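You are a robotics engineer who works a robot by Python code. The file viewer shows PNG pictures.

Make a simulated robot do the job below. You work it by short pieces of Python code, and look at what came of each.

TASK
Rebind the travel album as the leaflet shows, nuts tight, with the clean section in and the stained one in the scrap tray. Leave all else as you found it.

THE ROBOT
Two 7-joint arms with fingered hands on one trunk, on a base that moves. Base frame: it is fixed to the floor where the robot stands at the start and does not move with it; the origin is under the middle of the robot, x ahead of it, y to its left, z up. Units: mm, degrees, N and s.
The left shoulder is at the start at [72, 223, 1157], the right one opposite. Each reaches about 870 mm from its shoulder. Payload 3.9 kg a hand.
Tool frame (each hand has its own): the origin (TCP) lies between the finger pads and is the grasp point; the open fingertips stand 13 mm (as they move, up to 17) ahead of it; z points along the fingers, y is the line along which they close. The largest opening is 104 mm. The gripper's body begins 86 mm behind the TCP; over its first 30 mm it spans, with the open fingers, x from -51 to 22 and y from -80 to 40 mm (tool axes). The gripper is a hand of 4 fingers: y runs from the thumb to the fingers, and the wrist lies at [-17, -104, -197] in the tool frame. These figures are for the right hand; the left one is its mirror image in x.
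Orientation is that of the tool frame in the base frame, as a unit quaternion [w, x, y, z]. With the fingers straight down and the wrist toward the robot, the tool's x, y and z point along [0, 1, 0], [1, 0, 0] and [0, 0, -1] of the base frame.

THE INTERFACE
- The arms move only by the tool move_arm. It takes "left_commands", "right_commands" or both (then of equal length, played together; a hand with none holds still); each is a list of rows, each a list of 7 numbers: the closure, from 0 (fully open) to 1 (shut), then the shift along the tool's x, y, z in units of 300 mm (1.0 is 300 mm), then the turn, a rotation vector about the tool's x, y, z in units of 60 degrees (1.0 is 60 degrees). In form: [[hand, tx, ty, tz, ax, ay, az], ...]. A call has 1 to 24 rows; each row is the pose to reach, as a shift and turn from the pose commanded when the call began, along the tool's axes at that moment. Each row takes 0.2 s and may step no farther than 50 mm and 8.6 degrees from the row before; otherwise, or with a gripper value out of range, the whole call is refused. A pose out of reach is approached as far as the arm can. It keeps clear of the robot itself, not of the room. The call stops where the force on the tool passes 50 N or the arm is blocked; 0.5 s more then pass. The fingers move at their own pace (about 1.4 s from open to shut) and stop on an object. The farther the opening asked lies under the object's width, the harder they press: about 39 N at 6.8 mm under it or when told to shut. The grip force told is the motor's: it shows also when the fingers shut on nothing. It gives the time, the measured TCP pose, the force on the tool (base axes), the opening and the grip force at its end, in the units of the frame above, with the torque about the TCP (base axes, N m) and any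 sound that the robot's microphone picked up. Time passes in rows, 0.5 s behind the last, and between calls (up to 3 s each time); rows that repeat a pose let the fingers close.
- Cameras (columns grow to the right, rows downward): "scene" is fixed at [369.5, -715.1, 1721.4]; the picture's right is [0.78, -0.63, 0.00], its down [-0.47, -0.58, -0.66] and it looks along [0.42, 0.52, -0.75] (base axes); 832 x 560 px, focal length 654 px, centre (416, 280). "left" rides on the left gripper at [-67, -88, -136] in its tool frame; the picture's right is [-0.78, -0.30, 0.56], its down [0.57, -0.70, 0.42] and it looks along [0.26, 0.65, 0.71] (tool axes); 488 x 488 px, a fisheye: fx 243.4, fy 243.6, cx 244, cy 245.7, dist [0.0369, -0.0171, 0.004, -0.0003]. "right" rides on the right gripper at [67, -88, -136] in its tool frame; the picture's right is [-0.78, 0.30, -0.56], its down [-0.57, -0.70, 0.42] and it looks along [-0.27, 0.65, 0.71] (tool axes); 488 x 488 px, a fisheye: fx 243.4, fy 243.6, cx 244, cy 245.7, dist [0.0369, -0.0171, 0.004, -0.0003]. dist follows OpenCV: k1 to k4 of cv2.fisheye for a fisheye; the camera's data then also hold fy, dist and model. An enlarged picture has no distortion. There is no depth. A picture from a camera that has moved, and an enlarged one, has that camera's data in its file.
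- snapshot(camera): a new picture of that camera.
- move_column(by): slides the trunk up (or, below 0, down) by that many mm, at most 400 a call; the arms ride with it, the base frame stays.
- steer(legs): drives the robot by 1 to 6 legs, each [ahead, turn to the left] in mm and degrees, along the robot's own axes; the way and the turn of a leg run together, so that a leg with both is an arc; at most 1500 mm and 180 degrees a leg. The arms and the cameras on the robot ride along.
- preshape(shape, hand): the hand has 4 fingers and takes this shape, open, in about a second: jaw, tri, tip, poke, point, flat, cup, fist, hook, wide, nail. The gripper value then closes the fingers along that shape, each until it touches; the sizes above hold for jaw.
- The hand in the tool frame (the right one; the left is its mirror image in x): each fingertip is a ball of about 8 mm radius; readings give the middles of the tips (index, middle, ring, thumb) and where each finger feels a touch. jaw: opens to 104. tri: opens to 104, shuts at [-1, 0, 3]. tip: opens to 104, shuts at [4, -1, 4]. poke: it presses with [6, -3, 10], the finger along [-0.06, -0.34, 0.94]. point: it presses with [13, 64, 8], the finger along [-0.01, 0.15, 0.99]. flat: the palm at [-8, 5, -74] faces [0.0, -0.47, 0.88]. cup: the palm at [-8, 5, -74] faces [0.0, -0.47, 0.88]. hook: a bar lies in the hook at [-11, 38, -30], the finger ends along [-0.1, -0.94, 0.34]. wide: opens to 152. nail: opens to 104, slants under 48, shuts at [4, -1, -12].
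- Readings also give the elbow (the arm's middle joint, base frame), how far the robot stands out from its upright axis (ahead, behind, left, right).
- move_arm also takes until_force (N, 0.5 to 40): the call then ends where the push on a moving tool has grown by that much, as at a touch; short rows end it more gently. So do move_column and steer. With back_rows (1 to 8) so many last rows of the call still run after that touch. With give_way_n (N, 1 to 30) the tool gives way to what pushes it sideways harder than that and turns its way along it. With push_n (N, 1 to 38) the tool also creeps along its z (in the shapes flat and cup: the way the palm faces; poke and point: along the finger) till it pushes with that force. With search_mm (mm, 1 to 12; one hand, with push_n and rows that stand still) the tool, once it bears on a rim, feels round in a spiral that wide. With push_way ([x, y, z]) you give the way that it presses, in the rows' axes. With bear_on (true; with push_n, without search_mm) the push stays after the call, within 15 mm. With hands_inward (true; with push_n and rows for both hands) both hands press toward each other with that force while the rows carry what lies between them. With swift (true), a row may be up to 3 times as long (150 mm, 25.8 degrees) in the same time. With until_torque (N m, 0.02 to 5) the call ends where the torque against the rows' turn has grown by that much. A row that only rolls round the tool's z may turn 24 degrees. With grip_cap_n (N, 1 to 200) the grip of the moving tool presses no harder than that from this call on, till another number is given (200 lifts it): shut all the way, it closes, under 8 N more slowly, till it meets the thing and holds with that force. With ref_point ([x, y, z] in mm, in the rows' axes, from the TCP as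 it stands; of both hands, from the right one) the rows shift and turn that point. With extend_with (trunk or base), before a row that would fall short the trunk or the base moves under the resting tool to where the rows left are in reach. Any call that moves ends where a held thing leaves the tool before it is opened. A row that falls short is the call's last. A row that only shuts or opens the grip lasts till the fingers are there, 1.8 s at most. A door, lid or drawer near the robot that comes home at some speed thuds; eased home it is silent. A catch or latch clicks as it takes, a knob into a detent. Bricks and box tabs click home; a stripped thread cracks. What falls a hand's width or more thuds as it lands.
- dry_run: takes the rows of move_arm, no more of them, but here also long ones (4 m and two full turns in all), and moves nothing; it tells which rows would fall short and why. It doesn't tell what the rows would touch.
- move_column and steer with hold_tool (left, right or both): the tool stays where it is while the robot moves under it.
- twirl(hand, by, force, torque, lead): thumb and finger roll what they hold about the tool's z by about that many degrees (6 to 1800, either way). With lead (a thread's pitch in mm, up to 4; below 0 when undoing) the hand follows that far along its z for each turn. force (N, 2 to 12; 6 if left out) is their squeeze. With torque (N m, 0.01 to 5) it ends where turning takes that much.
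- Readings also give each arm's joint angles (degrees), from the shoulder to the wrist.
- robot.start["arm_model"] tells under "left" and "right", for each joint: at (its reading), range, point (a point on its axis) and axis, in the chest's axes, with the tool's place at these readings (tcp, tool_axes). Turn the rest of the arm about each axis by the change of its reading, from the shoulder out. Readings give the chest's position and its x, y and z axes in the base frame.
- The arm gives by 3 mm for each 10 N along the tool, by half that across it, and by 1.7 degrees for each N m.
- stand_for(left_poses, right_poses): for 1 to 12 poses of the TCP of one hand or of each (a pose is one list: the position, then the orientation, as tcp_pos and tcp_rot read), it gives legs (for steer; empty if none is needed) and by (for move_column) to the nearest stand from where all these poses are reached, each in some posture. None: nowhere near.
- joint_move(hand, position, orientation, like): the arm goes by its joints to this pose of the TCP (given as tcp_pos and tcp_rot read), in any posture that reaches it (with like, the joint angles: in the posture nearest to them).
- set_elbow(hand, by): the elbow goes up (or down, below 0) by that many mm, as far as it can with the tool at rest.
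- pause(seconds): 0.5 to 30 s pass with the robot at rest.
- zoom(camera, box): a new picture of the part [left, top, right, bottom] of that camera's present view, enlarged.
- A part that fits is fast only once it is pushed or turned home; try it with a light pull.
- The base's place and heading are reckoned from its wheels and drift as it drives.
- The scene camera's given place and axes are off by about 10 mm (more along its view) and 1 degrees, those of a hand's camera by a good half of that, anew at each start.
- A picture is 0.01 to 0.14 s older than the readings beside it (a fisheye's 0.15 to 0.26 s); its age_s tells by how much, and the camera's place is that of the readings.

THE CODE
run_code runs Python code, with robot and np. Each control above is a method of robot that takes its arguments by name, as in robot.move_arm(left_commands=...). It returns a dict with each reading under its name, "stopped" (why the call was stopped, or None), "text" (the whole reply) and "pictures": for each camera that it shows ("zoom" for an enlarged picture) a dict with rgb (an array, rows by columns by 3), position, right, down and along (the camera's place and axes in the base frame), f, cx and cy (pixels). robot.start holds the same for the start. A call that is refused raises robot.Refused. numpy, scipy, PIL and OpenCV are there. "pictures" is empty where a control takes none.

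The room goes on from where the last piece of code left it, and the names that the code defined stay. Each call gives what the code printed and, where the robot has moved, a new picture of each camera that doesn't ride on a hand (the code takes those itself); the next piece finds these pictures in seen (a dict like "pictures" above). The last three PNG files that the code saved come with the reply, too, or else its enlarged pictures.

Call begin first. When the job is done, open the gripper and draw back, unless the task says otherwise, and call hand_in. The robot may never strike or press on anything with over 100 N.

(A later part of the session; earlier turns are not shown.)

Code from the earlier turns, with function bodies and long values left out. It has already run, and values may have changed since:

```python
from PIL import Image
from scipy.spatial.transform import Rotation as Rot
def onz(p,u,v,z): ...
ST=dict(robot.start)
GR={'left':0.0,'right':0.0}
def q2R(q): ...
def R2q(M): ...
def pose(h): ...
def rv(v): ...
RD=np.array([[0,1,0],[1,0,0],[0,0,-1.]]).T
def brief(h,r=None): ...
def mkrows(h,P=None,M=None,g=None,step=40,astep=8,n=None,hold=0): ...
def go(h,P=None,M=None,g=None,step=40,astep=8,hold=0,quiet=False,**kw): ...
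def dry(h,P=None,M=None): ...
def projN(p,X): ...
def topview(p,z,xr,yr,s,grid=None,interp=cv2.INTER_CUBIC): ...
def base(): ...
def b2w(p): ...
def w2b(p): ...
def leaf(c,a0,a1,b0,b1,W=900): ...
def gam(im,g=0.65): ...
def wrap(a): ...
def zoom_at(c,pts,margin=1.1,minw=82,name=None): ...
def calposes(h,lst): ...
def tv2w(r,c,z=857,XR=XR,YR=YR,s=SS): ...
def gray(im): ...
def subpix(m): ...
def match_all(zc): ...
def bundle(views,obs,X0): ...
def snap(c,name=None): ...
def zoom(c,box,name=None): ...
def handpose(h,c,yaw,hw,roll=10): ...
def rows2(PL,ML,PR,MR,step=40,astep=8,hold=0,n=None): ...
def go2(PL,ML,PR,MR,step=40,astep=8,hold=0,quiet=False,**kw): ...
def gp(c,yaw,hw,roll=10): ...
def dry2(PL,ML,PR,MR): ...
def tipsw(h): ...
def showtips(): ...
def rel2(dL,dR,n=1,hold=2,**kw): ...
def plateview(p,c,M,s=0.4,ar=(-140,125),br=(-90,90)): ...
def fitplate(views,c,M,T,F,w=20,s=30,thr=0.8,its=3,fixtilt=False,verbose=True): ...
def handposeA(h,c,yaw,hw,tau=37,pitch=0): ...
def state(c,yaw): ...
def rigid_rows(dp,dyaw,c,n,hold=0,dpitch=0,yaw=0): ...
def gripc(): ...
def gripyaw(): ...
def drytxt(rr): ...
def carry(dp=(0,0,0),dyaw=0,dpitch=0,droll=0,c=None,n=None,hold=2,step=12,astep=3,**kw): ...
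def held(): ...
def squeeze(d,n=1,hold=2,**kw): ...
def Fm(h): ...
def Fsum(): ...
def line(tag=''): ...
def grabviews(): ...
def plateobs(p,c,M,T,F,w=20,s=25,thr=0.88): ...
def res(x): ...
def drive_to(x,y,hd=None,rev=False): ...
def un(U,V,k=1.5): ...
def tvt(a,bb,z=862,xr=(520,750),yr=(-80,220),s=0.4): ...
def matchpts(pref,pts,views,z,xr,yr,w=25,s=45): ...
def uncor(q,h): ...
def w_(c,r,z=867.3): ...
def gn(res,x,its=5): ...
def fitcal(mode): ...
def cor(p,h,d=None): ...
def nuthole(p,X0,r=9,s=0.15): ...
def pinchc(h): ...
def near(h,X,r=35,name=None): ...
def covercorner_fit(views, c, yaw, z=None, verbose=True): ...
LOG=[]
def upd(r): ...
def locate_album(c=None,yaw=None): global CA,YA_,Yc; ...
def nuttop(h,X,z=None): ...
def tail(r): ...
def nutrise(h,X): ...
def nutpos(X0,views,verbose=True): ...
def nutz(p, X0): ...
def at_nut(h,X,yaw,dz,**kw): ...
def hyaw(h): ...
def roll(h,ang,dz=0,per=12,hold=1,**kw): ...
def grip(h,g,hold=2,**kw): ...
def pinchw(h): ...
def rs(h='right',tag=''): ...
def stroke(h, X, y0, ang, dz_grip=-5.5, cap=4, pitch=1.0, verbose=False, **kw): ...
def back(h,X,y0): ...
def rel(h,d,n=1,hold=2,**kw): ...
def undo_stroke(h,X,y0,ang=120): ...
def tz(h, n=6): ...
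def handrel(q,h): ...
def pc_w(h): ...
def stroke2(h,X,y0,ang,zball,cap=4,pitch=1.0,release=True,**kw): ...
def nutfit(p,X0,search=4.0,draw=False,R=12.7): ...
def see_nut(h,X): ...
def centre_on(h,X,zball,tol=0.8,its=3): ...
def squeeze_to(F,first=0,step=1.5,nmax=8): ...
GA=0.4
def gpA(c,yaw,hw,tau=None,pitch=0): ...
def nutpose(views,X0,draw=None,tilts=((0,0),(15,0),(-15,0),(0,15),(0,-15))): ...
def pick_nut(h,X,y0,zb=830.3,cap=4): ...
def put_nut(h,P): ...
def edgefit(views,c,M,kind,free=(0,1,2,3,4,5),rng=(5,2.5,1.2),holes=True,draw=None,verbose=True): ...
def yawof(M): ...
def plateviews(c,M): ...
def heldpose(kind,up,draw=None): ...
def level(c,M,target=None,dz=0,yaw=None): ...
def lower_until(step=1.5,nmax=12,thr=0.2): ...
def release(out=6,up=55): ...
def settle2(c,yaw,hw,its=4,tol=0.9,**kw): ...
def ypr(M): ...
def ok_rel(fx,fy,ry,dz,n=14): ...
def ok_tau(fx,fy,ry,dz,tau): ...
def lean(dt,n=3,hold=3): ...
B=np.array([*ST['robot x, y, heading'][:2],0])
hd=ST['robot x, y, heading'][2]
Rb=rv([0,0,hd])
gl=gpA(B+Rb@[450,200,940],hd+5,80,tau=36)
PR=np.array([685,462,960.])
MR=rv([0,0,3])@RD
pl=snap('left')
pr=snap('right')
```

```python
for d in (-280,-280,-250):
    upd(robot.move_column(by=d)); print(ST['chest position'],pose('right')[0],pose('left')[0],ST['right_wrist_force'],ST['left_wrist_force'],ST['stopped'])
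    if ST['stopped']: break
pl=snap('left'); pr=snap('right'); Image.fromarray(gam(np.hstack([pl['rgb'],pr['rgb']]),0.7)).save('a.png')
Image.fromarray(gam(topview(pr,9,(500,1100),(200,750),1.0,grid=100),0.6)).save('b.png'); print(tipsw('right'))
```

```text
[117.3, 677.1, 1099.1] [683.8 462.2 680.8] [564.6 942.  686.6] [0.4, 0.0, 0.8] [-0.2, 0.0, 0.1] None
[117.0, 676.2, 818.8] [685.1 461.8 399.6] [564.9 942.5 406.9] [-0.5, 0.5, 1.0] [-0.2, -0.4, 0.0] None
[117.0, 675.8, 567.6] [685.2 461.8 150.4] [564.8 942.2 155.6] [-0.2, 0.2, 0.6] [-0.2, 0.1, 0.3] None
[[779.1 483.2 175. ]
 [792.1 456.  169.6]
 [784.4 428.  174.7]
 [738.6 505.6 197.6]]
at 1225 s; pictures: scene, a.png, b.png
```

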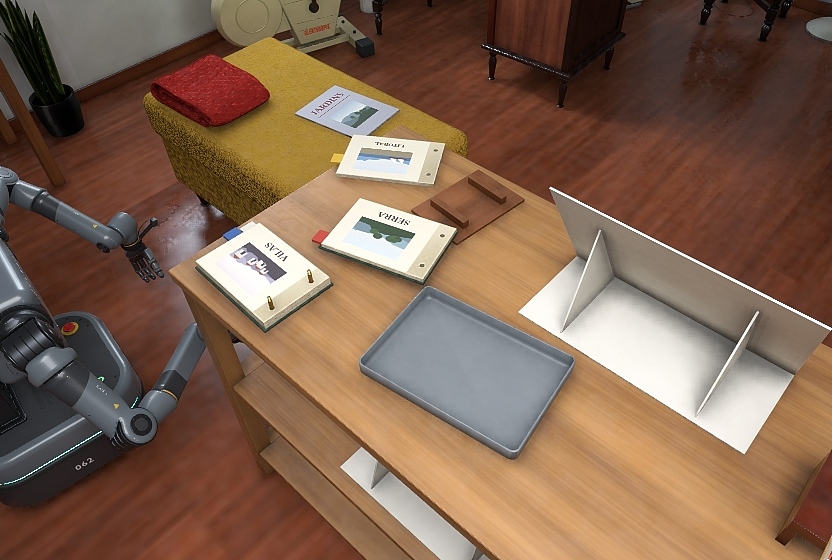

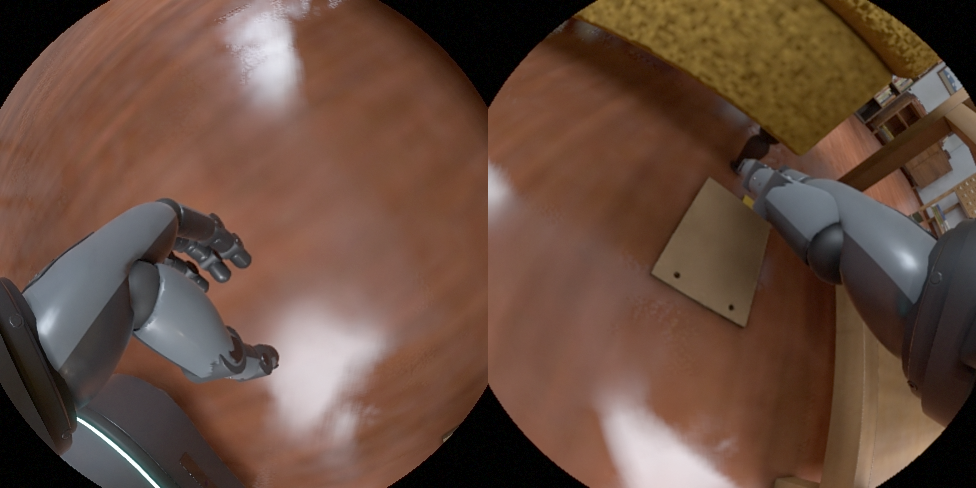

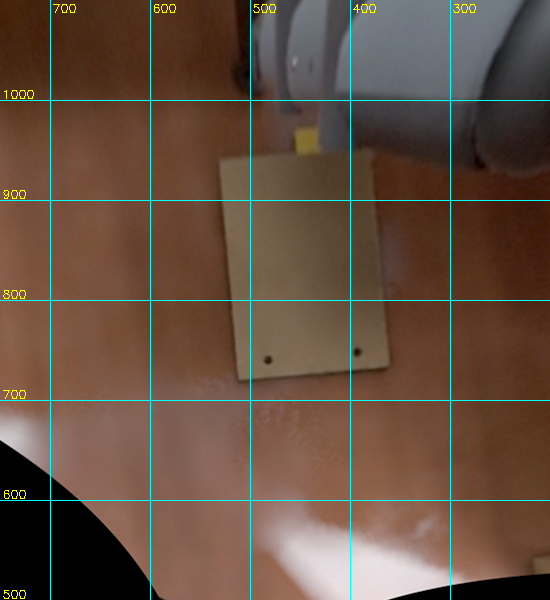

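```python
P=np.array([718,457,14.]); print(dry('right',P,MR)); 
go('right',P,MR,step=25,hold=2); print(tipsw('right'),ST['right_elbow'])
r=rel('right',[0,0,-26],n=13,hold=0,until_force=4); print(r['stopped'],tipsw('right'),ST['right_wrist_force'],[l for l in r['text'].split('\n') if 'touch' in l])
print(dry('right',pose('right')[0]+[-110,0,0],MR)); print(dry('right',pose('right')[0]+[-170,230,0],MR))
```

```text
every row is in reach
right fingertips at the last pose, as now bent (base frame): [[812.0, 479.0, 38.0], [824.0, 451.0, 32.0], [817.0, 423.0, 37.0], [772.0, 501.0, 60.0]]
right t 1226.5 pos [716.3 457.1  12.1] z [0.0, -0.0, -1.0] y [1.0, 0.05, 0.0] F [-0.5, -0.1, -0.3] T [0.0, 0.0, 0.02] w 95.9 gf 0.0 stop None
[[810.2 478.5  36.7]
 [823.2 451.3  31.3]
 [815.5 423.3  36.4]
 [769.7 500.9  59.3]] [304.8, 327.7, 330.3]
   !! STOP 1229.7 stopped in row 13 (right hand): the force on the tool changed by as much as was asked; the commanded pose now lies on the row's line, as far along as the tool got
stopped in row 13 (right hand): the force on the tool changed by as much as was asked; the commanded pose now lies on the row's line, as far along as the tool got [[811.4 478.5  19.3]
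 [824.9 452.2  15. ]
 [816.7 423.3  19.2]
 [770.6 501.   41.4]] [0.0, 0.0, 2.3] ['right_touch: [-, [-11.7, 105.9, -13.8], -, -]']
every row is in reach
right fingertips at the last pose, as now bent (base frame): [[702.0, 479.0, 17.0], [716.0, 451.0, 12.0], [707.0, 423.0, 16.0], [662.0, 501.0, 40.0]]
every row is in reach
right fingertips at the last pose, as now bent (base frame): [[642.0, 709.0, 19.0], [656.0, 681.0, 14.0], [647.0, 653.0, 18.0], [602.0, 731.0, 42.0]]
at 1230 s; pictures: scene
```

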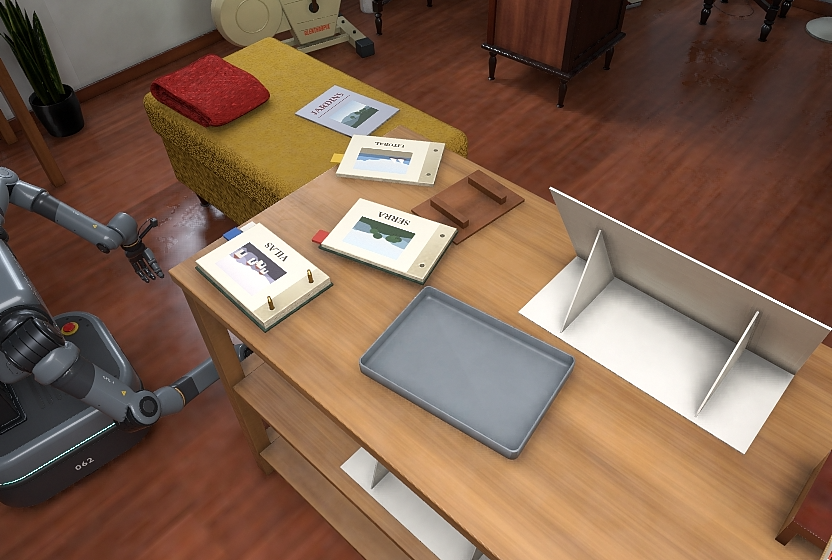

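```python
def floorview(h,name,xr=(450,1050),yr=(300,900)):
    q=snap(h); im=gam(topview(q,9,xr,yr,1.0,grid=100),0.6); Image.fromarray(im).save(name); return q
r=rel('right',[0,0,0],n=1,hold=5,push_n=6,push_way=[0,0,1]); print(ST['right_wrist_force'],tipsw('right'))
r=rel('right',[-45,15,0],n=6,hold=2,push_n=6,push_way=[0,0,1]); print(ST['right_wrist_force'],tipsw('right'),[l for l in r['text'].split('\n') if 'touch' in l])
q=floorview('right','a.png')
```

```text
[0.6, -0.6, 5.9] [[812.4 477.9  18.4]
 [826.4 451.6  15. ]
 [818.  422.7  18. ]
 [771.3 500.   40.3]]
[2.0, -0.2, 5.8] [[768.8 494.   20. ]
 [781.5 466.8  15.2]
 [774.1 438.8  19.6]
 [727.8 516.3  41.8]] ['right_touch: [-, [-10.5, 105.3, -13.6], -, -]']
at 1233 s; pictures: scene, a.png
```

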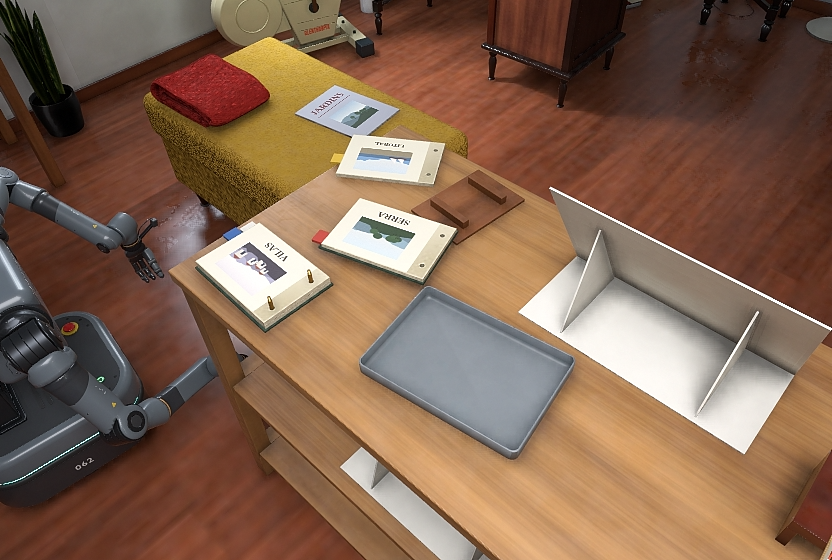

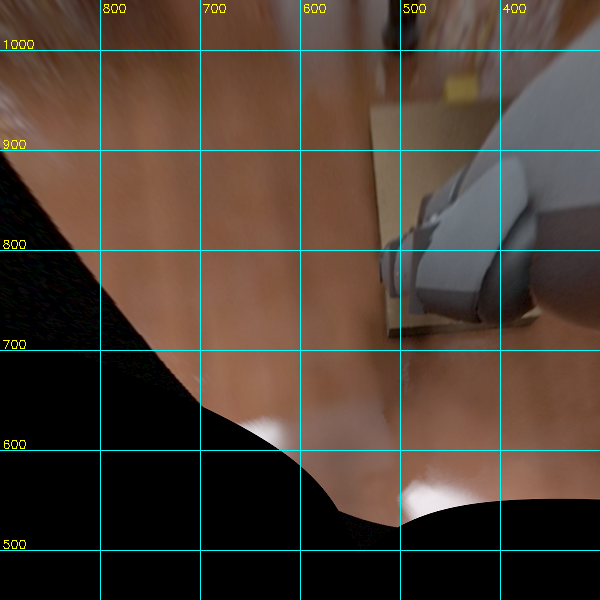

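```python
rel('right',[0,0,14],n=2,hold=1)
tgt=np.array([742.5,481.5]); t=tipsw('right')[1]
rel('right',[tgt[0]-t[0],tgt[1]-t[1],0],n=4,hold=3); t=tipsw('right')[1]; print(t)
rel('right',[tgt[0]-t[0],tgt[1]-t[1],-8],n=2,hold=2); print(tipsw('right')[1])
r=rel('right',[0,0,0],n=1,hold=8,push_n=6,push_way=[0,0,1]); print(ST['right_wrist_force'],tipsw('right')[1],[l for l in r['text'].split('\n') if 'touch' in l])
for i in range(4):
    r=rel('right',[-5,3,0],n=2,hold=2,push_n=6,push_way=[0,0,1]); print(ST['right_wrist_force'],tipsw('right')[1],[l for l in r['text'].split('\n') if 'touch' in l])
q=floorview('right','a.png')
```

```text
[748.9 481.   19.8]
[742.3 482.8  14.4]
[-2.3, -0.7, 5.8] [742.8 481.6  12.2] ['right_touch: [-, [-10.3, 109.3, -16.0], -, -]']
[0.4, -1.3, 7.0] [739.5 482.9  13.5] ['right_touch: [-, [-10.2, 105.1, -17.0], [-39.0, 97.3, -17.3], -]']
[2.1, -2.3, 6.2] [736.1 487.3  14.3] ['right_touch: [-, [-10.2, 104.2, -17.4], -, -]']
[3.7, -1.9, 6.7] [730.3 488.5  11.7] ['right_touch: [-, [-10.4, 104.6, -16.6], -, -]']
[3.7, 0.4, 5.0] [726.7 489.3  10.7] ['right_touch: [-, [-11.5, 101.7, -12.4], -, -]']
at 1244 s; hardest press of base, trunk or arm so far: 38 N; pictures: scene, a.png
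```

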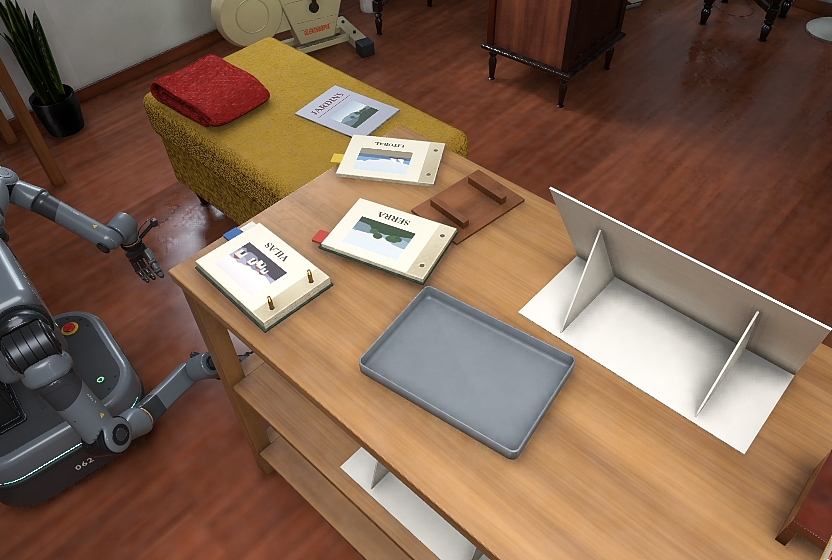

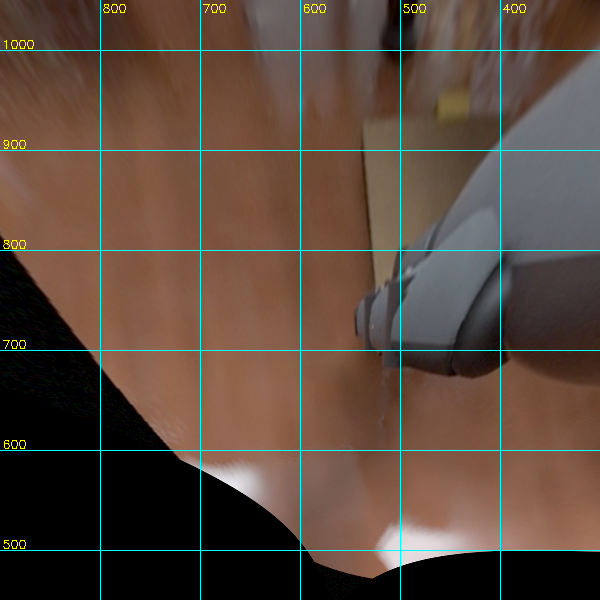

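```python
for l in LOG[-14:]:
    print(l['t'],l.get('right_elbow'),l.get('right_joint angles'),l.get('right_tcp_pos'),l.get('chest position'),[x for x in l['text'].split('\n') if 'press' in x or 'hard' in x])
z=zoom('scene',[40,320,260,480],'a.png')
```

```text
1221.3 [280.1, 264.0, 616.0] [12.1, 45.3, -37.3, 106.2, 16.3, -59.0, 47.7] [685.1, 461.8, 399.6] [117.0, 676.2, 818.8] []
1224.9 [275.9, 268.0, 364.1] [12.1, 45.2, -37.4, 106.0, 16.2, -58.9, 47.7] [685.2, 461.8, 150.4] [117.0, 675.8, 567.6] []
1226.5 [304.8, 327.7, 330.3] [16.9, 31.5, -42.8, 73.5, 9.3, -38.4, 46.5] [716.3, 457.1, 12.1] [117.0, 675.8, 567.6] []
1229.7 [305.0, 341.5, 323.9] [17.4, 28.9, -42.9, 67.8, 6.9, -34.3, 47.0] [717.8, 457.0, -6.3] [116.9, 675.9, 567.6] []
1231.2 [304.5, 341.7, 327.7] [17.2, 28.6, -42.7, 67.2, 6.3, -33.4, 47.2] [719.1, 456.1, -8.1] [116.6, 675.9, 567.6] []
1233.0 [263.5, 333.7, 316.5] [9.1, 29.3, -41.1, 76.9, -1.1, -36.7, 50.7] [675.5, 472.6, -6.8] [116.6, 675.9, 567.6] []
1234.1 [266.3, 326.8, 317.2] [9.2, 30.9, -41.3, 80.1, 1.6, -39.4, 49.3] [673.2, 472.2, 3.4] [116.9, 675.8, 567.6] []
1235.6 [243.2, 325.8, 313.6] [4.5, 30.3, -41.2, 85.2, -2.9, -41.5, 51.3] [642.1, 487.0, 0.8] [117.0, 675.8, 567.6] []
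1236.6 [234.4, 329.6, 313.4] [3.5, 29.6, -41.1, 84.4, -4.7, -40.4, 52.0] [636.6, 487.9, -6.3] [116.9, 675.8, 567.6] []
1238.9 [231.5, 335.6, 308.5] [3.0, 28.9, -40.8, 83.3, -6.8, -38.8, 52.9] [637.5, 486.9, -10.4] [116.7, 675.9, 567.6] []
1240.1 [231.0, 331.2, 308.0] [2.5, 28.5, -40.7, 83.5, -7.6, -39.2, 53.2] [633.4, 489.2, -10.1] [116.6, 676.0, 567.7] []
1241.2 [224.9, 334.4, 308.1] [1.7, 28.3, -40.6, 84.2, -8.5, -39.4, 53.6] [628.7, 493.1, -9.5] [116.7, 675.9, 567.6] []
1242.4 [220.9, 338.3, 304.0] [0.9, 28.0, -40.6, 84.9, -9.6, -39.5, 54.0] [623.9, 495.0, -10.8] [116.6, 675.9, 567.6] []
1243.7 [220.8, 337.3, 305.0] [0.5, 28.2, -40.5, 85.7, -10.2, -39.9, 54.0] [623.0, 495.2, -8.0] [117.2, 675.6, 567.6] ['hardest press of base, trunk or arm so far: 38 N']
at 1244 s; hardest press of base, trunk or arm so far: 38 N; pictures: a.png
```

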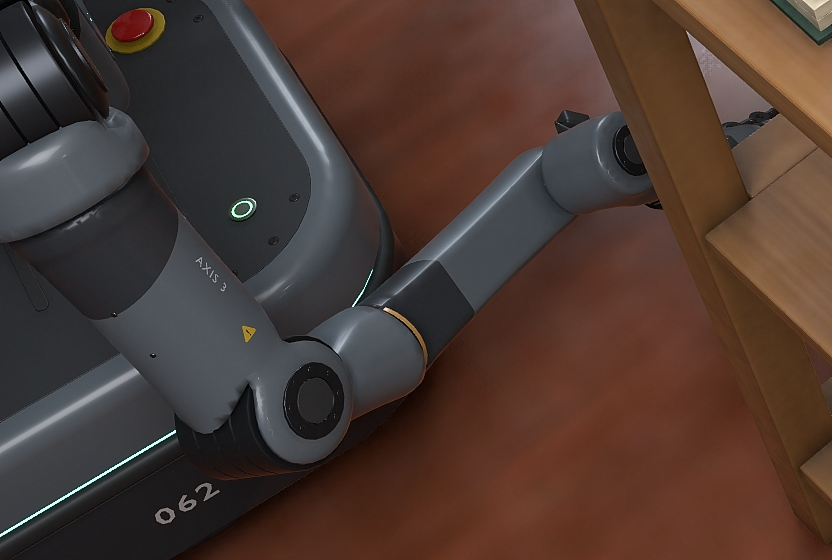

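```python
rel('right',[0,0,12],n=2,hold=0); rel('right',[10,-12,25],n=3,hold=1); print(ST['right_elbow'],ST['right_wrist_force'])
upd(robot.set_elbow(hand='right',by=110)); print(ST['right_elbow'],ST['right_joint angles'],ST['stopped'],[x for x in ST['text'].split('\n') if 'press' in x])
z=zoom('scene',[40,300,260,460],'b.png')
q=floorview('right','a.png')
```

```text
[235.0, 306.5, 324.1] [-0.1, 0.0, -0.3]
[353.3, 249.3, 431.7] [36.1, 55.9, -90.2, 93.8, -4.0, -40.5, 101.7] None ['hardest press of base, trunk or arm so far: 38 N']
at 1248 s; hardest press of base, trunk or arm so far: 38 N; pictures: scene, b.png, a.png
```

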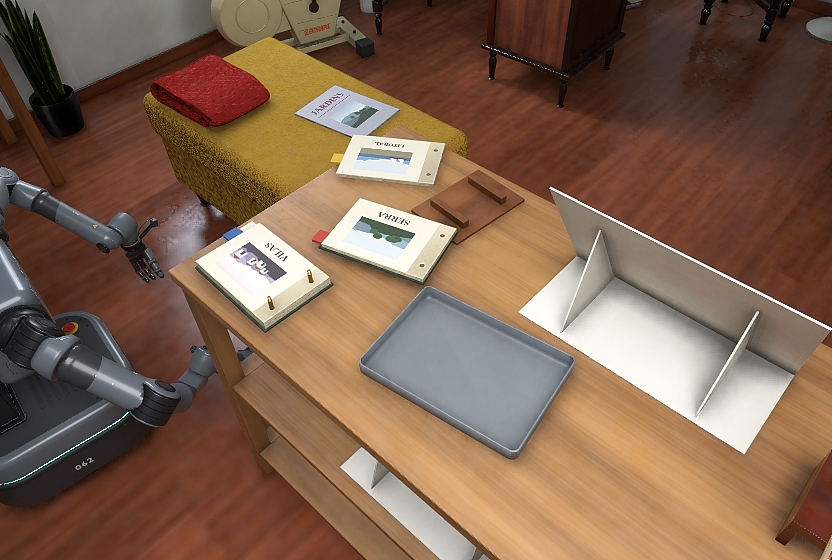

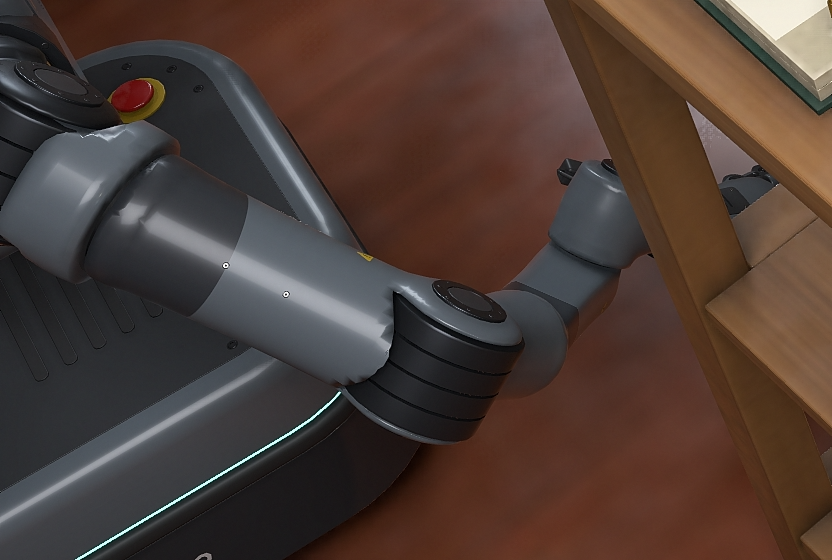

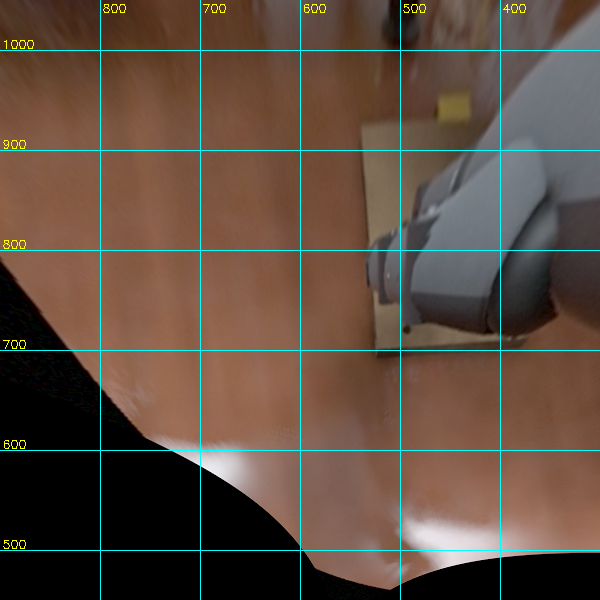

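```python
def clear(h):
    p_,M_=pose(h); w=p_+M_@[-17 if h=='right' else 17,-104,-197]; e=np.array(ST[h+'_elbow'])
    x,y,hd=ST['robot x, y, heading']; Rb=rv([0,0,hd]); S=np.array([e+(w-e)*t for t in np.linspace(0,1,21)])
    Q=(S-[x,y,0])@Rb; d=np.maximum(np.abs(Q[:,:2])-153,0); dh=np.maximum(np.linalg.norm(d,axis=1)-90,0); dz=np.maximum(Q[:,2]-270,0)
    T=(S-[497,200,0])@rv([0,0,7.5]); dt=np.hypot(np.maximum(-T[:,0],0),np.maximum(T[:,1],0))
    return round(float(np.hypot(dh,dz).min())),round(float(dt.min()))
print(clear('right'),clear('left'))
upd(robot.steer(legs=[[-110,0]])); print(ST['robot x, y, heading'],ST['stopped'])
t=tipsw('right')[1]; d=np.array([745,480,70])-t; print(dry('right',pose('right')[0]+d,MR)); rel('right',d,n=5,hold=2); print(clear('right'),ST['right_elbow'])
q=zoom_at('right',[[x,y,9] for x in (680,780) for y in (370,540)],1.0)[1]
Image.fromarray(gam(topview(q,9,(670,790),(350,550),0.25,grid=20),0.6)).save('a.png')
```

```text
(145, 144) (234, 759)
[8.9, 673.6, 1.2] None
every row is in reach
right fingertips at the last pose, as now bent (base frame): [[731.0, 507.0, 77.0], [743.0, 480.0, 72.0], [736.0, 451.0, 77.0], [691.0, 529.0, 99.0]]
(214, 192) [297.9, 294.1, 449.1]
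at 1251 s; hardest press of base, trunk or arm so far: 38 N; pictures: scene, a.png
```

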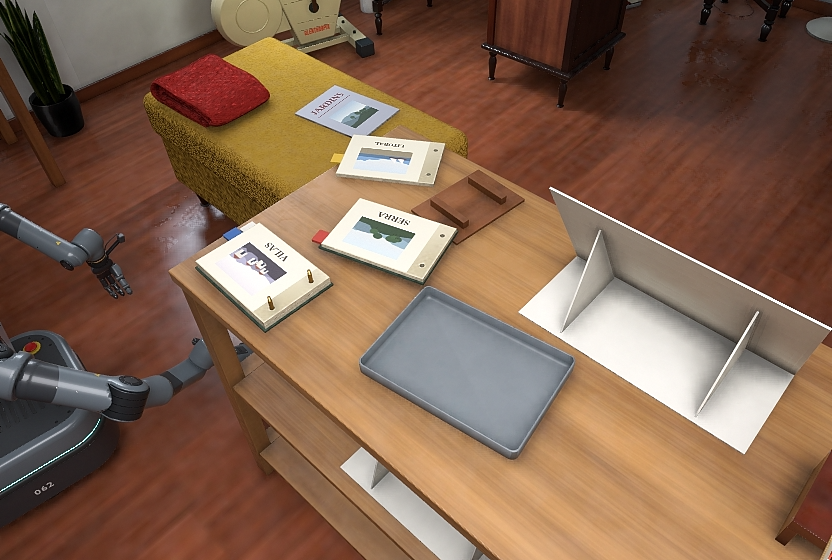

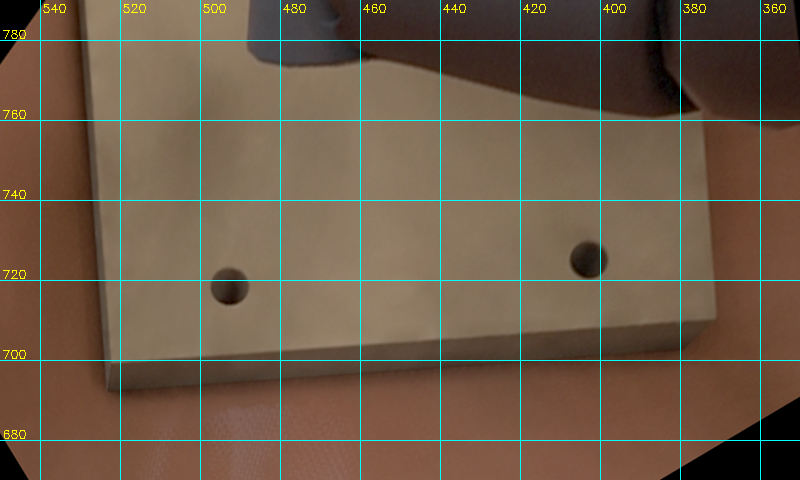

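```python
def seat(tgt):
    t=tipsw('right')[1]; rel('right',[tgt[0]-t[0],tgt[1]-t[1],26-t[2]],n=4,hold=3)
    t=tipsw('right')[1]; rel('right',[tgt[0]-t[0],tgt[1]-t[1],18-t[2]],n=2,hold=3)
    r=rel('right',[0,0,0],n=1,hold=7,push_n=6,push_way=[0,0,1]); print('seat',ST['right_wrist_force'],tipsw('right')[1],clear('right'))
def drag(ang,n,step=22):
    for i in range(n):
        r=rel('right',[step*np.cos(np.radians(ang)),step*np.sin(np.radians(ang)),0],n=5,hold=1,push_n=6,push_way=[0,0,1]); cl=clear('right')
        print(ST['right_wrist_force'],tipsw('right')[1],cl,ST['right_elbow'])
        if cl[0]<125 or cl[1]<110 or r['stopped']: break
seat([720,492]); drag(148,6)
q=floorview('right','a.png')
```

```text
seat [-2.4, -0.1, 5.0] [722.6 492.1  14.8] (166, 220)
[3.5, -1.7, 5.3] [705.8 501.3  14.1] (157, 228) [274.1, 314.0, 396.6]
[3.6, -1.4, 5.5] [685.2 513.1  12.2] (145, 237) [267.6, 312.0, 392.4]
[3.1, -3.0, 6.3] [666.5 524.7  13.4] (135, 244) [260.2, 303.7, 389.0]
[3.3, -2.5, 6.5] [648.8 536.1  12.8] (123, 252) [252.1, 300.2, 387.6]
at 1262 s; hardest press of base, trunk or arm so far: 38 N; pictures: scene, a.png
```

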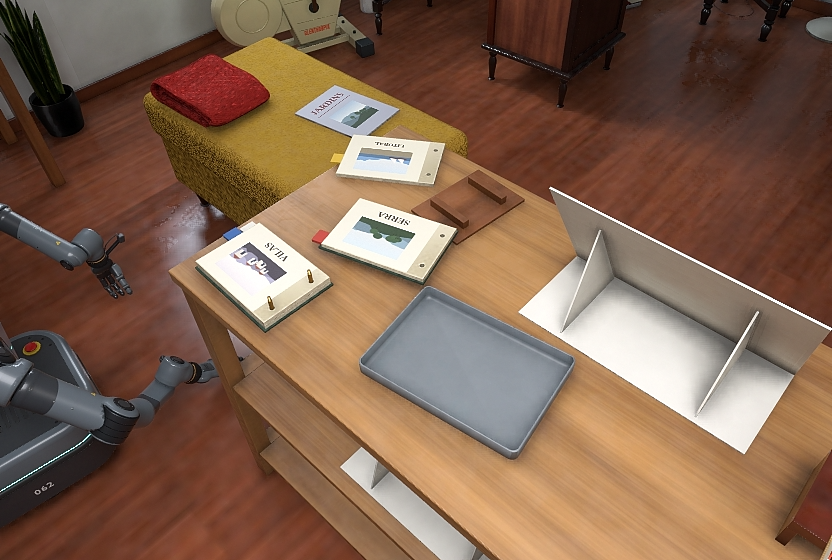

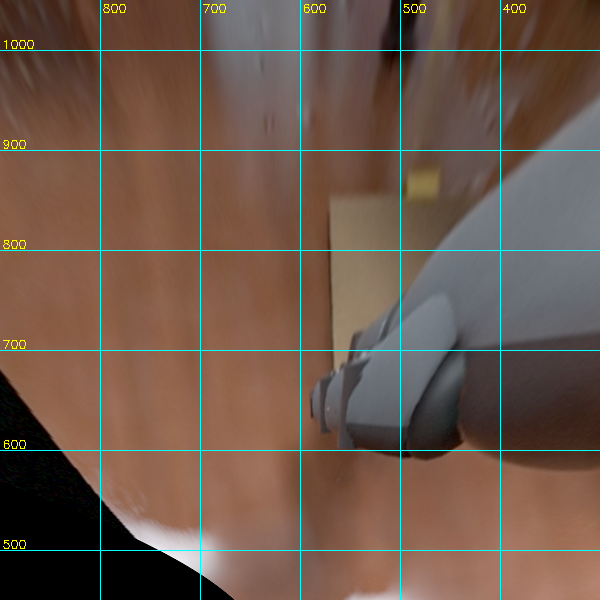

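```python
upd(robot.set_elbow(hand='right',by=80)); print(ST['right_elbow'],clear('right'),ST['right_joint angles'],ST['right_wrist_force'],tipsw('right')[1])
rel('right',[0,0,0],n=1,hold=5,push_n=6,push_way=[0,0,1])
drag(125,5)
q=floorview('right','a.png')
```

```text
[335.1, 336.9, 457.2] (153, 212) [60.4, 39.3, -123.1, 80.6, -2.4, -39.2, 132.6] [2.2, -0.3, 6.7] [647.3 537.9  13.8]
[3.0, -2.4, 5.7] [636.6 553.4  13. ] (143, 214) [335.6, 340.3, 455.7]
[2.2, -2.8, 6.6] [621.5 571.   12.3] (131, 219) [335.0, 347.1, 452.8]
[4.1, -1.8, 5.8] [610.4 589.2  13.8] (122, 222) [337.6, 354.6, 445.4]
at 1269 s; hardest press of base, trunk or arm so far: 38 N; pictures: scene, a.png
```

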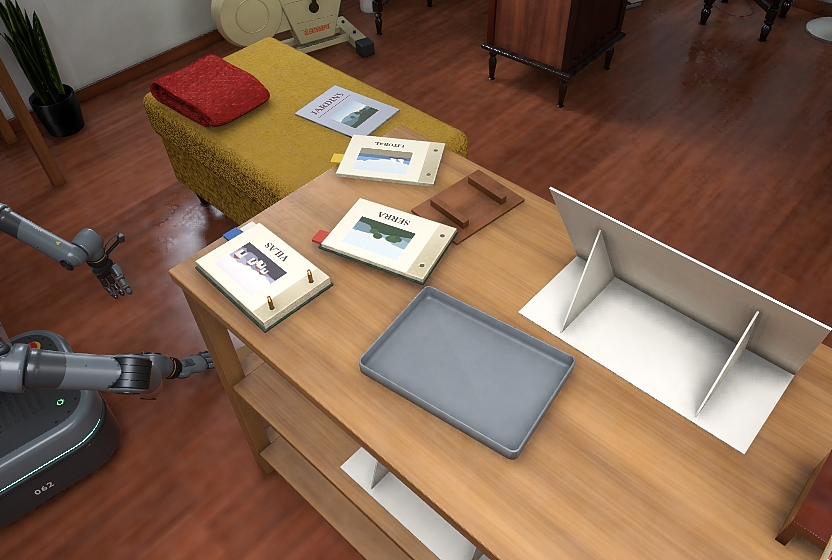

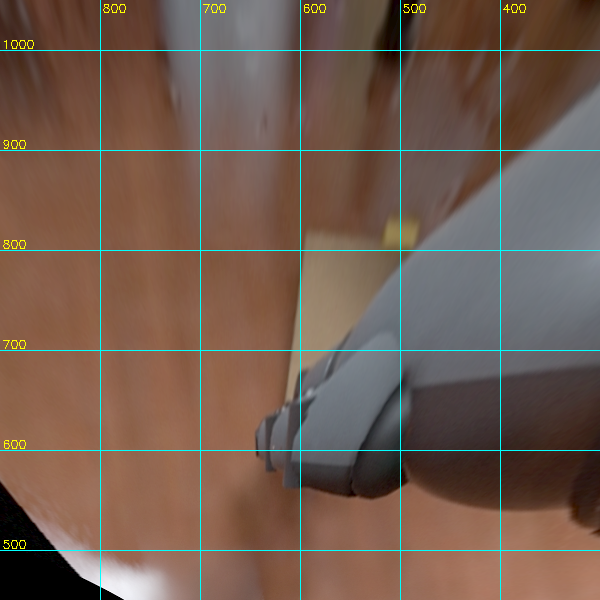

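```python
rel('right',[0,0,15],n=2,hold=0); rel('right',[20,-20,70],n=3,hold=1); print(clear('right'))
upd(robot.move_column(by=220)); 
upd(robot.preshape(shape='jaw',hand='right')); grip('right',GA)
q=zoom_at('right',[[x,y,9] for x in (560,850) for y in (420,640)],1.0)[1]
Image.fromarray(gam(topview(q,9,(540,880),(400,680),0.5,grid=50),0.6)).save('a.png')
print(GR,ST['right_elbow'],ST['right_joint angles'])
```

```text
(155, 192)
{'left': 0.4, 'right': 0.4} [345.2, 316.5, 736.3] [69.6, 46.1, -121.6, 101.3, 7.5, -48.9, 124.4]
at 1277 s; hardest press of base, trunk or arm so far: 38 N; pictures: scene, a.png
```

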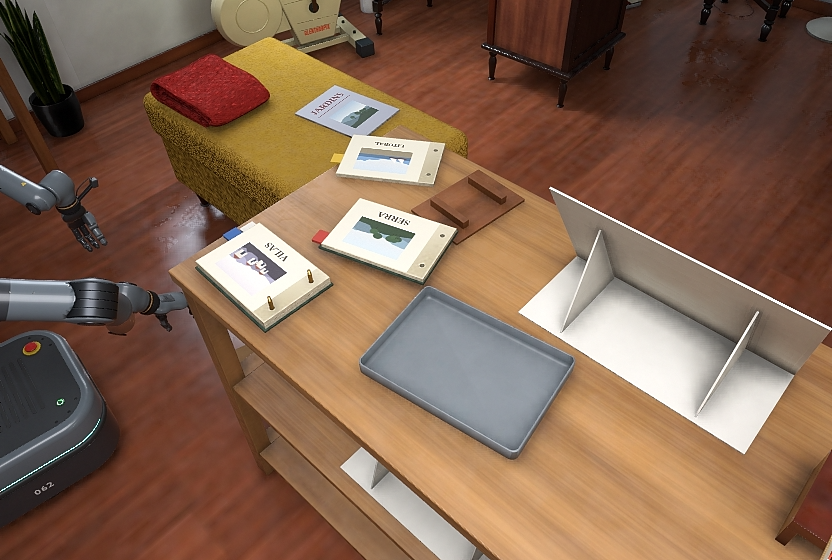

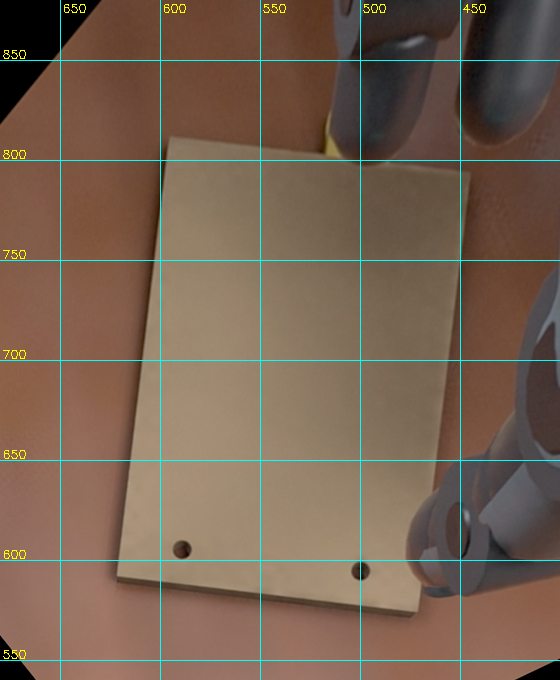

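```python
cF=np.array([693,533.5,9.5]); yF=-6.8
B=np.array([*ST['robot x, y, heading'][:2],0]); hd=ST['robot x, y, heading'][2]; Rb=rv([0,0,hd])
zc=ST['chest position'][2]
g=gpA(B+Rb@[560,0,zc-548+40],hd+5,75.8+12,tau=33)
upd(robot.set_elbow(hand='right',by=-90)); print(ST['right_elbow'],ST['right_joint angles'])
print(drytxt(rows2(*g)))
```

```text
[276.3, 279.9, 650.4] [42.7, 48.9, -90.0, 101.0, 5.0, -54.7, 97.3]
every row is in reach
at 1278 s; hardest press of base, trunk or arm so far: 38 N; pictures: scene
```

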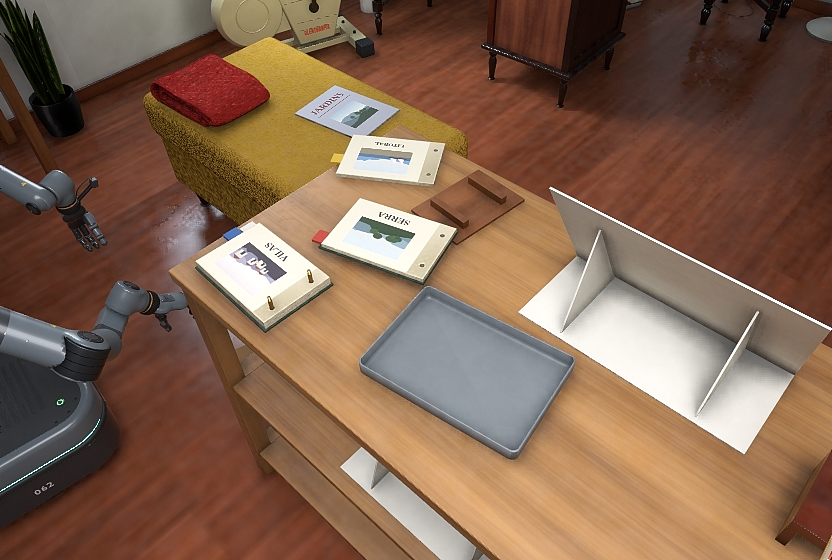

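```python
def clear(h,dzz=0):
    p_,M_=pose(h); w=p_+M_@[-17 if h=='right' else 17,-104,-197]; e=np.array(ST[h+'_elbow'])
    x,y,hd=ST['robot x, y, heading']; Rb=rv([0,0,hd]); S=np.array([e+(w-e)*t for t in np.linspace(0,1,21)])+[0,0,dzz]
    Q=(S-[x,y,0])@Rb; d=np.maximum(np.abs(Q[:,:2])-153,0); dh=np.maximum(np.linalg.norm(d,axis=1)-90,0); dz=np.maximum(Q[:,2]-270,0)
    T=(S-[497,200,0])@rv([0,0,7.5]); dt=np.hypot(np.maximum(-T[:,0],0),np.maximum(T[:,1],0))
    return round(float(np.hypot(dh,dz).min())),round(float(dt.min()))
go2(*g,step=25,hold=2)
dzz=8.5-gripc()[2]
for h in ('left','right'): print(h,(np.array(ST[h+'_elbow'])-B)@Rb,ST[h+'_joint angles'],clear(h,dzz))
print(dzz,ST['trunk travel left (down, up)'])
```

```text
left t 1281.1 pos [573.2 750.3 305.1] z [0.13, -0.53, -0.84] y [-0.1, 0.83, -0.54] F [-0.4, 0.3, 0.1] T [-0.02, -0.02, 0.01] w 62.6 gf 0.1 stop None
right t 1281.1 pos [586.2 621.5 305.7] z [0.02, 0.55, -0.84] y [0.09, -0.83, -0.55] F [-0.8, 0.6, -0.1] T [-0.01, 0.02, 0.0] w 62.6 gf 0.1 stop None
left [309.3 323.1 654.7] [52.9, 33.8, -79.6, 83.3, 58.0, -71.9, 162.8] (168, 555)
right [ 279.9 -302.2  598.4] [40.1, 25.5, -59.0, 77.5, 42.7, -80.7, 140.9] (119, 266)
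-273.1285206489602 [-242.0, 698.0]
at 1281 s; hardest press of base, trunk or arm so far: 38 N; pictures: scene
```

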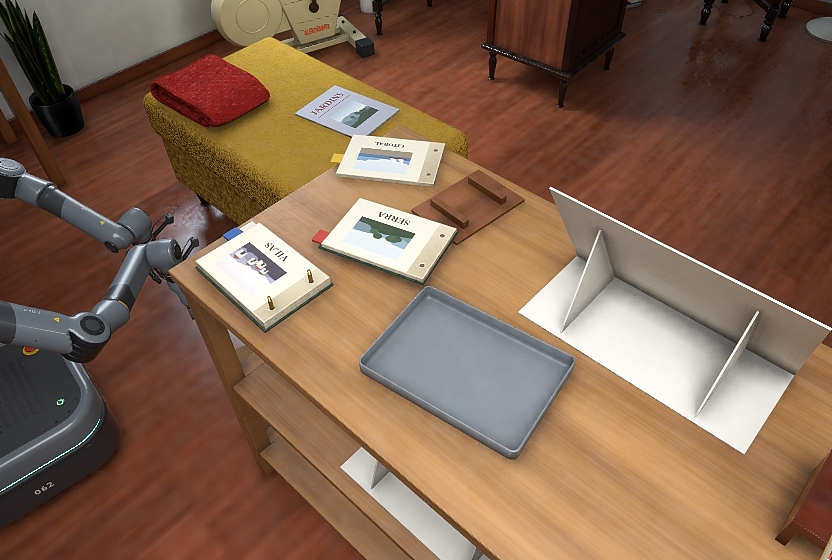

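```python
upd(robot.set_elbow(hand='right',by=45)); print(ST['right_joint angles'],clear('right',dzz))
upd(robot.steer(legs=[[0,float(-9-ST['robot x, y, heading'][2])]])); upd(robot.steer(legs=[[130,0]])); print(ST['robot x, y, heading'],ST['stopped'],gripc(),gripyaw())
for h in ('left','right'): print(h,ST[h+'_elbow'],clear(h,dzz))
Y=rv([0,0,yF]); d=cF-gripc()
if min(clear('right',dzz))>110:
    upd(robot.move_column(by=-225)); print(gripc(),ST['chest position'])
    Mf=rv([0,0,yF+180]); pts=[cF+Y@[a,b_,0] for a in (-118,140) for b_ in (-84,84)]
    vs=[zoom_at(h,pts,1.0)[1] for h in ('left','right')]
    Image.fromarray(gam(np.hstack([topview(q,9.5,(540,880),(400,680),0.6,grid=50) for q in vs]),0.6)).save('a.png')
```

```text
[50.6, 32.3, -74.8, 80.4, 55.2, -72.7, 148.8] (162, 240)
[137.1, 653.9, -9.0] None [691.8 563.9 282.6] -3.8697207582167863
left [501.4, 922.7, 653.1] (173, 421)
right [393.8, 286.4, 642.1] (167, 130)
[692.  563.3  57.2] [135.8, 653.0, 564.0]
at 1288 s; hardest press of base, trunk or arm so far: 38 N; pictures: scene, a.png
```

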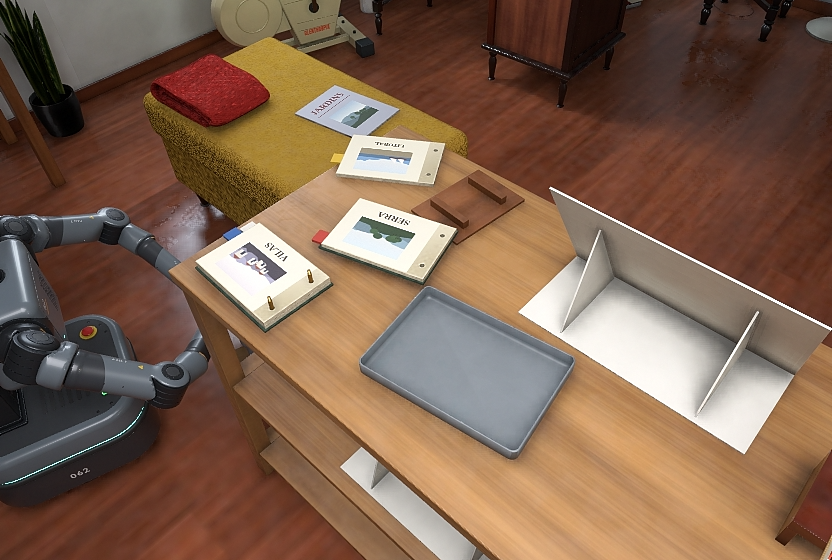

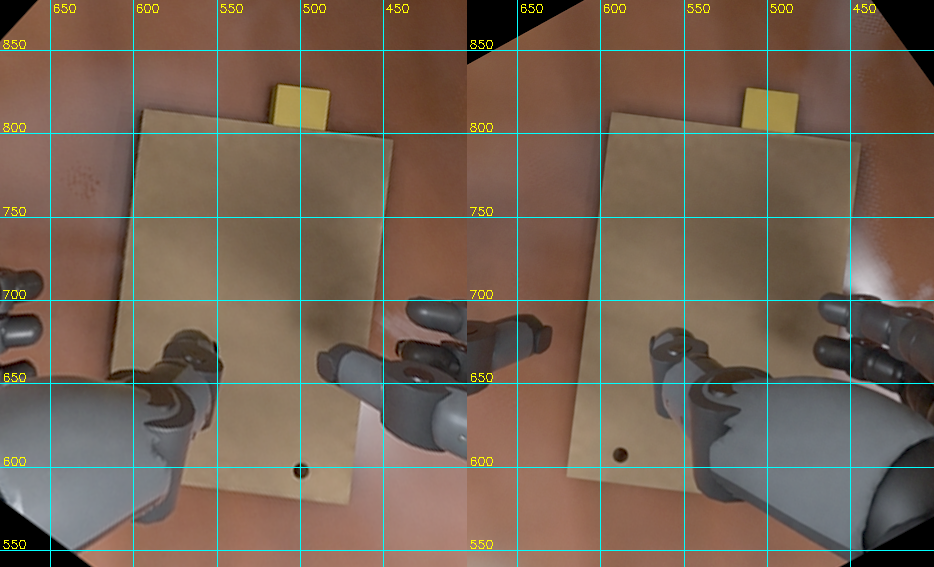

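```python
c_,M_=edgefit(vs,cF,Mf,'sec'); cF=c_; yF=wrap(yawof(M_)-180); Y=rv([0,0,yF]); print(cF,yF)
cg=np.array([cF[0],cF[1],0])+Y@[2.5,0,0]
g=gpA(cg+[0,0,35],yF,75.8+6,tau=32); print(drytxt(rows2(*g)))
go2(*g,step=12,hold=2,quiet=True)
settle2(cg+[0,0,13],yF,75.8+4,tau=32); state(cg,yF); print(clear('left'),clear('right'))
def touchdown(thr=0.7,step=1.0,nmax=10):
    for i in range(nmax):
        f,s,lz,rz=Fsum()
        if lz>thr and rz>thr: break
        rel2([0,0,-step if lz<=thr else 0],[0,0,-step if rz<=thr else 0],hold=4); line(i)
touchdown(); state(cg,yF)
```

```text
sec [695.9 532.3   8.6] ypr [172.92, -0.03, 0.15] inl 130 / 148 rms 0.17
[695.9 532.3   8.6] -7.075362310119573
every row is in reach
  left [21.7 87.5 14.2] [ 0.5 87.1 13.5] [-21.4  88.3  14.5] F [0.2 0.2 0. ] T [-0.01, 0.04, -0.01] y [38.7, 38.9, 39.6, -39.8] gf 0.1
  right [ 21.4 -86.9  13.1] [ -0.3 -86.4  11.5] [-22.2 -87.1  13.1] F [ 0.1 -0.3  0. ] T [0.0, -0.03, 0.02] y [39.0, 39.2, 38.7, -39.5] gf 0.1
(171, 377) (171, 147)
0 grip [697.4 532.9  11.9] Fsum [-0.1  0.1 -0.3] sq 0.3 fz -0.1 -0.2  
1 grip [699.4 532.5  10.1] Fsum [ 0.3 -0.1 -0.4] sq -0.2 fz -0.2 -0.2  
2 grip [698.7 532.8  10.5] Fsum [-0.1  0.  -0.3] sq 0.1 fz -0.2 -0.1  
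3 grip [698.6 532.    9.1] Fsum [ 0.1 -0.4  2. ] sq 0.4 fz 0.2 1.8  
4 grip [698.7 532.3   8.9] Fsum [ 0.5 -0.4  3.9] sq 0.7 fz 1.8 2.1  
  left [21.6 87.6  8.1] [ 0.3 87.1  7.3] [-21.7  88.2   8.2] F [0.1 0.6 1.8] T [0.06, -0.0, 0.0] y [38.7, 38.9, 39.6, -39.8] gf 0.1
  right [ 22.4 -87.2   9.6] [  0.7 -86.7   8. ] [-21.2 -87.5   9.6] F [ 0.4 -0.9  2.1] T [-0.04, 0.01, -0.05] y [39.0, 39.2, 38.7, -39.5] gf 0.0
   ['left_touch: [[-5.9, 42.5, 11.3], -, -, -]', 'right_touch: [[5.8, 41.6, 11.7], -, -, -]']
at 1299 s; hardest press of base, trunk or arm so far: 38 N; pictures: scene
```

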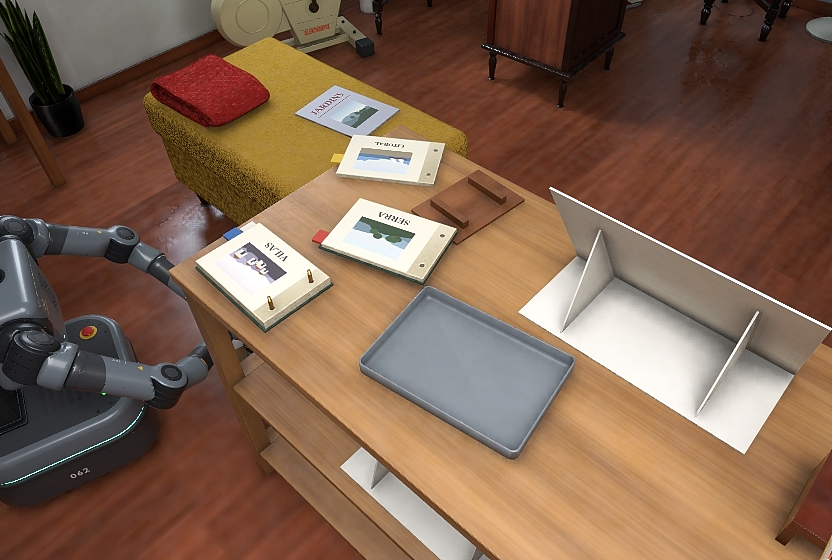

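```python
squeeze_to(11,first=4); state(cg,yF)
for i in range(4):
    carry(dp=[0,0,2.5],hold=4); line(i)
state(cg,yF)
def heldposeF(up,draw=None):
    c=gripc()+[0,0,up]; Yy=rv([0,0,gripyaw()]); pts=[c+Yy@[a,b_,0] for a in (-118,125) for b_ in (-84,84)]
    vs=[zoom_at(h,pts,1.0)[1] for h in ('left','right')]
    c1,M1=edgefit(vs,c,rv([0,0,gripyaw()+180]),'sec',draw=draw,rng=(7,4,2,1.2),verbose=False); M1=M1@rv([0,0,180])
    print('held',c1,'ypr',np.round(Rot.from_matrix(M1).as_euler('ZYX',degrees=True),2).tolist(),'rel grip',(c1-gripc())@Yy); return c1,M1
c,M=heldposeF(0.5,'a.png')
```

```text
squeezed grip [698.5 532.7   9. ] Fsum [-0.8 -0.5  5.4] sq 10.2 fz 3.8 1.6  
  left [21.3 82.8  7.9] [ 0.5 82.7  6.6] [-22.3  82.7   8.6] F [-0.8 10.   3.8] T [0.34, 0.02, -0.08] y [39.6, 40.5, 39.8, -39.8] gf 0.0
  right [ 22.3 -81.4   9.8] [  1.2 -81.4   7.4] [-21.3 -81.4   9.8] F [ -0.1 -10.5   1.6] T [-0.28, 0.04, 0.05] y [39.0, 40.1, 38.7, -39.5] gf 0.2
   ['left_touch: [[-9.1, 37.2, 9.3], [11.6, 35.9, 8.2], [32.5, 35.5, 3.6], -]', 'right_touch: [[10.1, 34.7, 8.2], [-11.9, 34.7, 7.0], [-32.9, 34.7, 4.0], -]']
0 grip [699.7 532.7  11.6] Fsum [-0.   0.1 -2. ] sq 10.8 fz -0.9 -1.1  
1 grip [698.7 532.6  13.1] Fsum [-0.  -0.1 -1.9] sq 10.6 fz -1.1 -0.8  
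2 grip [698.7 532.3  15.2] Fsum [-0.1  0.2 -1.9] sq 11.0 fz -1.1 -0.8  
3 grip [698.2 532.8  18.4] Fsum [-0.2 -0.  -1.8] sq 11.1 fz -1.0 -0.8  
  left [21.9 83.  17.9] [ 0.8 81.6 16.3] [-22.   82.5  18.8] F [-0.4 11.1 -1. ] T [0.21, -0.0, -0.09] y [38.7, 38.6, 38.4, -39.8] gf 0.0
  right [ 21.1 -81.1  18.4] [ -0.1 -80.3  17.6] [-22.3 -81.5  18.4] F [  0.2 -11.1  -0.8] T [-0.24, -0.04, 0.04] y [39.0, 38.6, 39.1, -39.5] gf 0.0
   ['left_touch: [[-10.2, 33.4, 8.3], [11.8, 35.2, 7.1], [33.3, 35.2, 4.8], -]', 'right_touch: [[10.4, 33.5, 7.0], [-12.1, 35.5, 6.5], [-33.6, 34.4, 4.4], -]']
held [695.5 533.3  16.9] ypr [-7.14, -1.38, -0.58] rel grip [-2.7  0.2 -1.5]
at 1311 s; hardest press of base, trunk or arm so far: 38 N; pictures: scene, a.png
```

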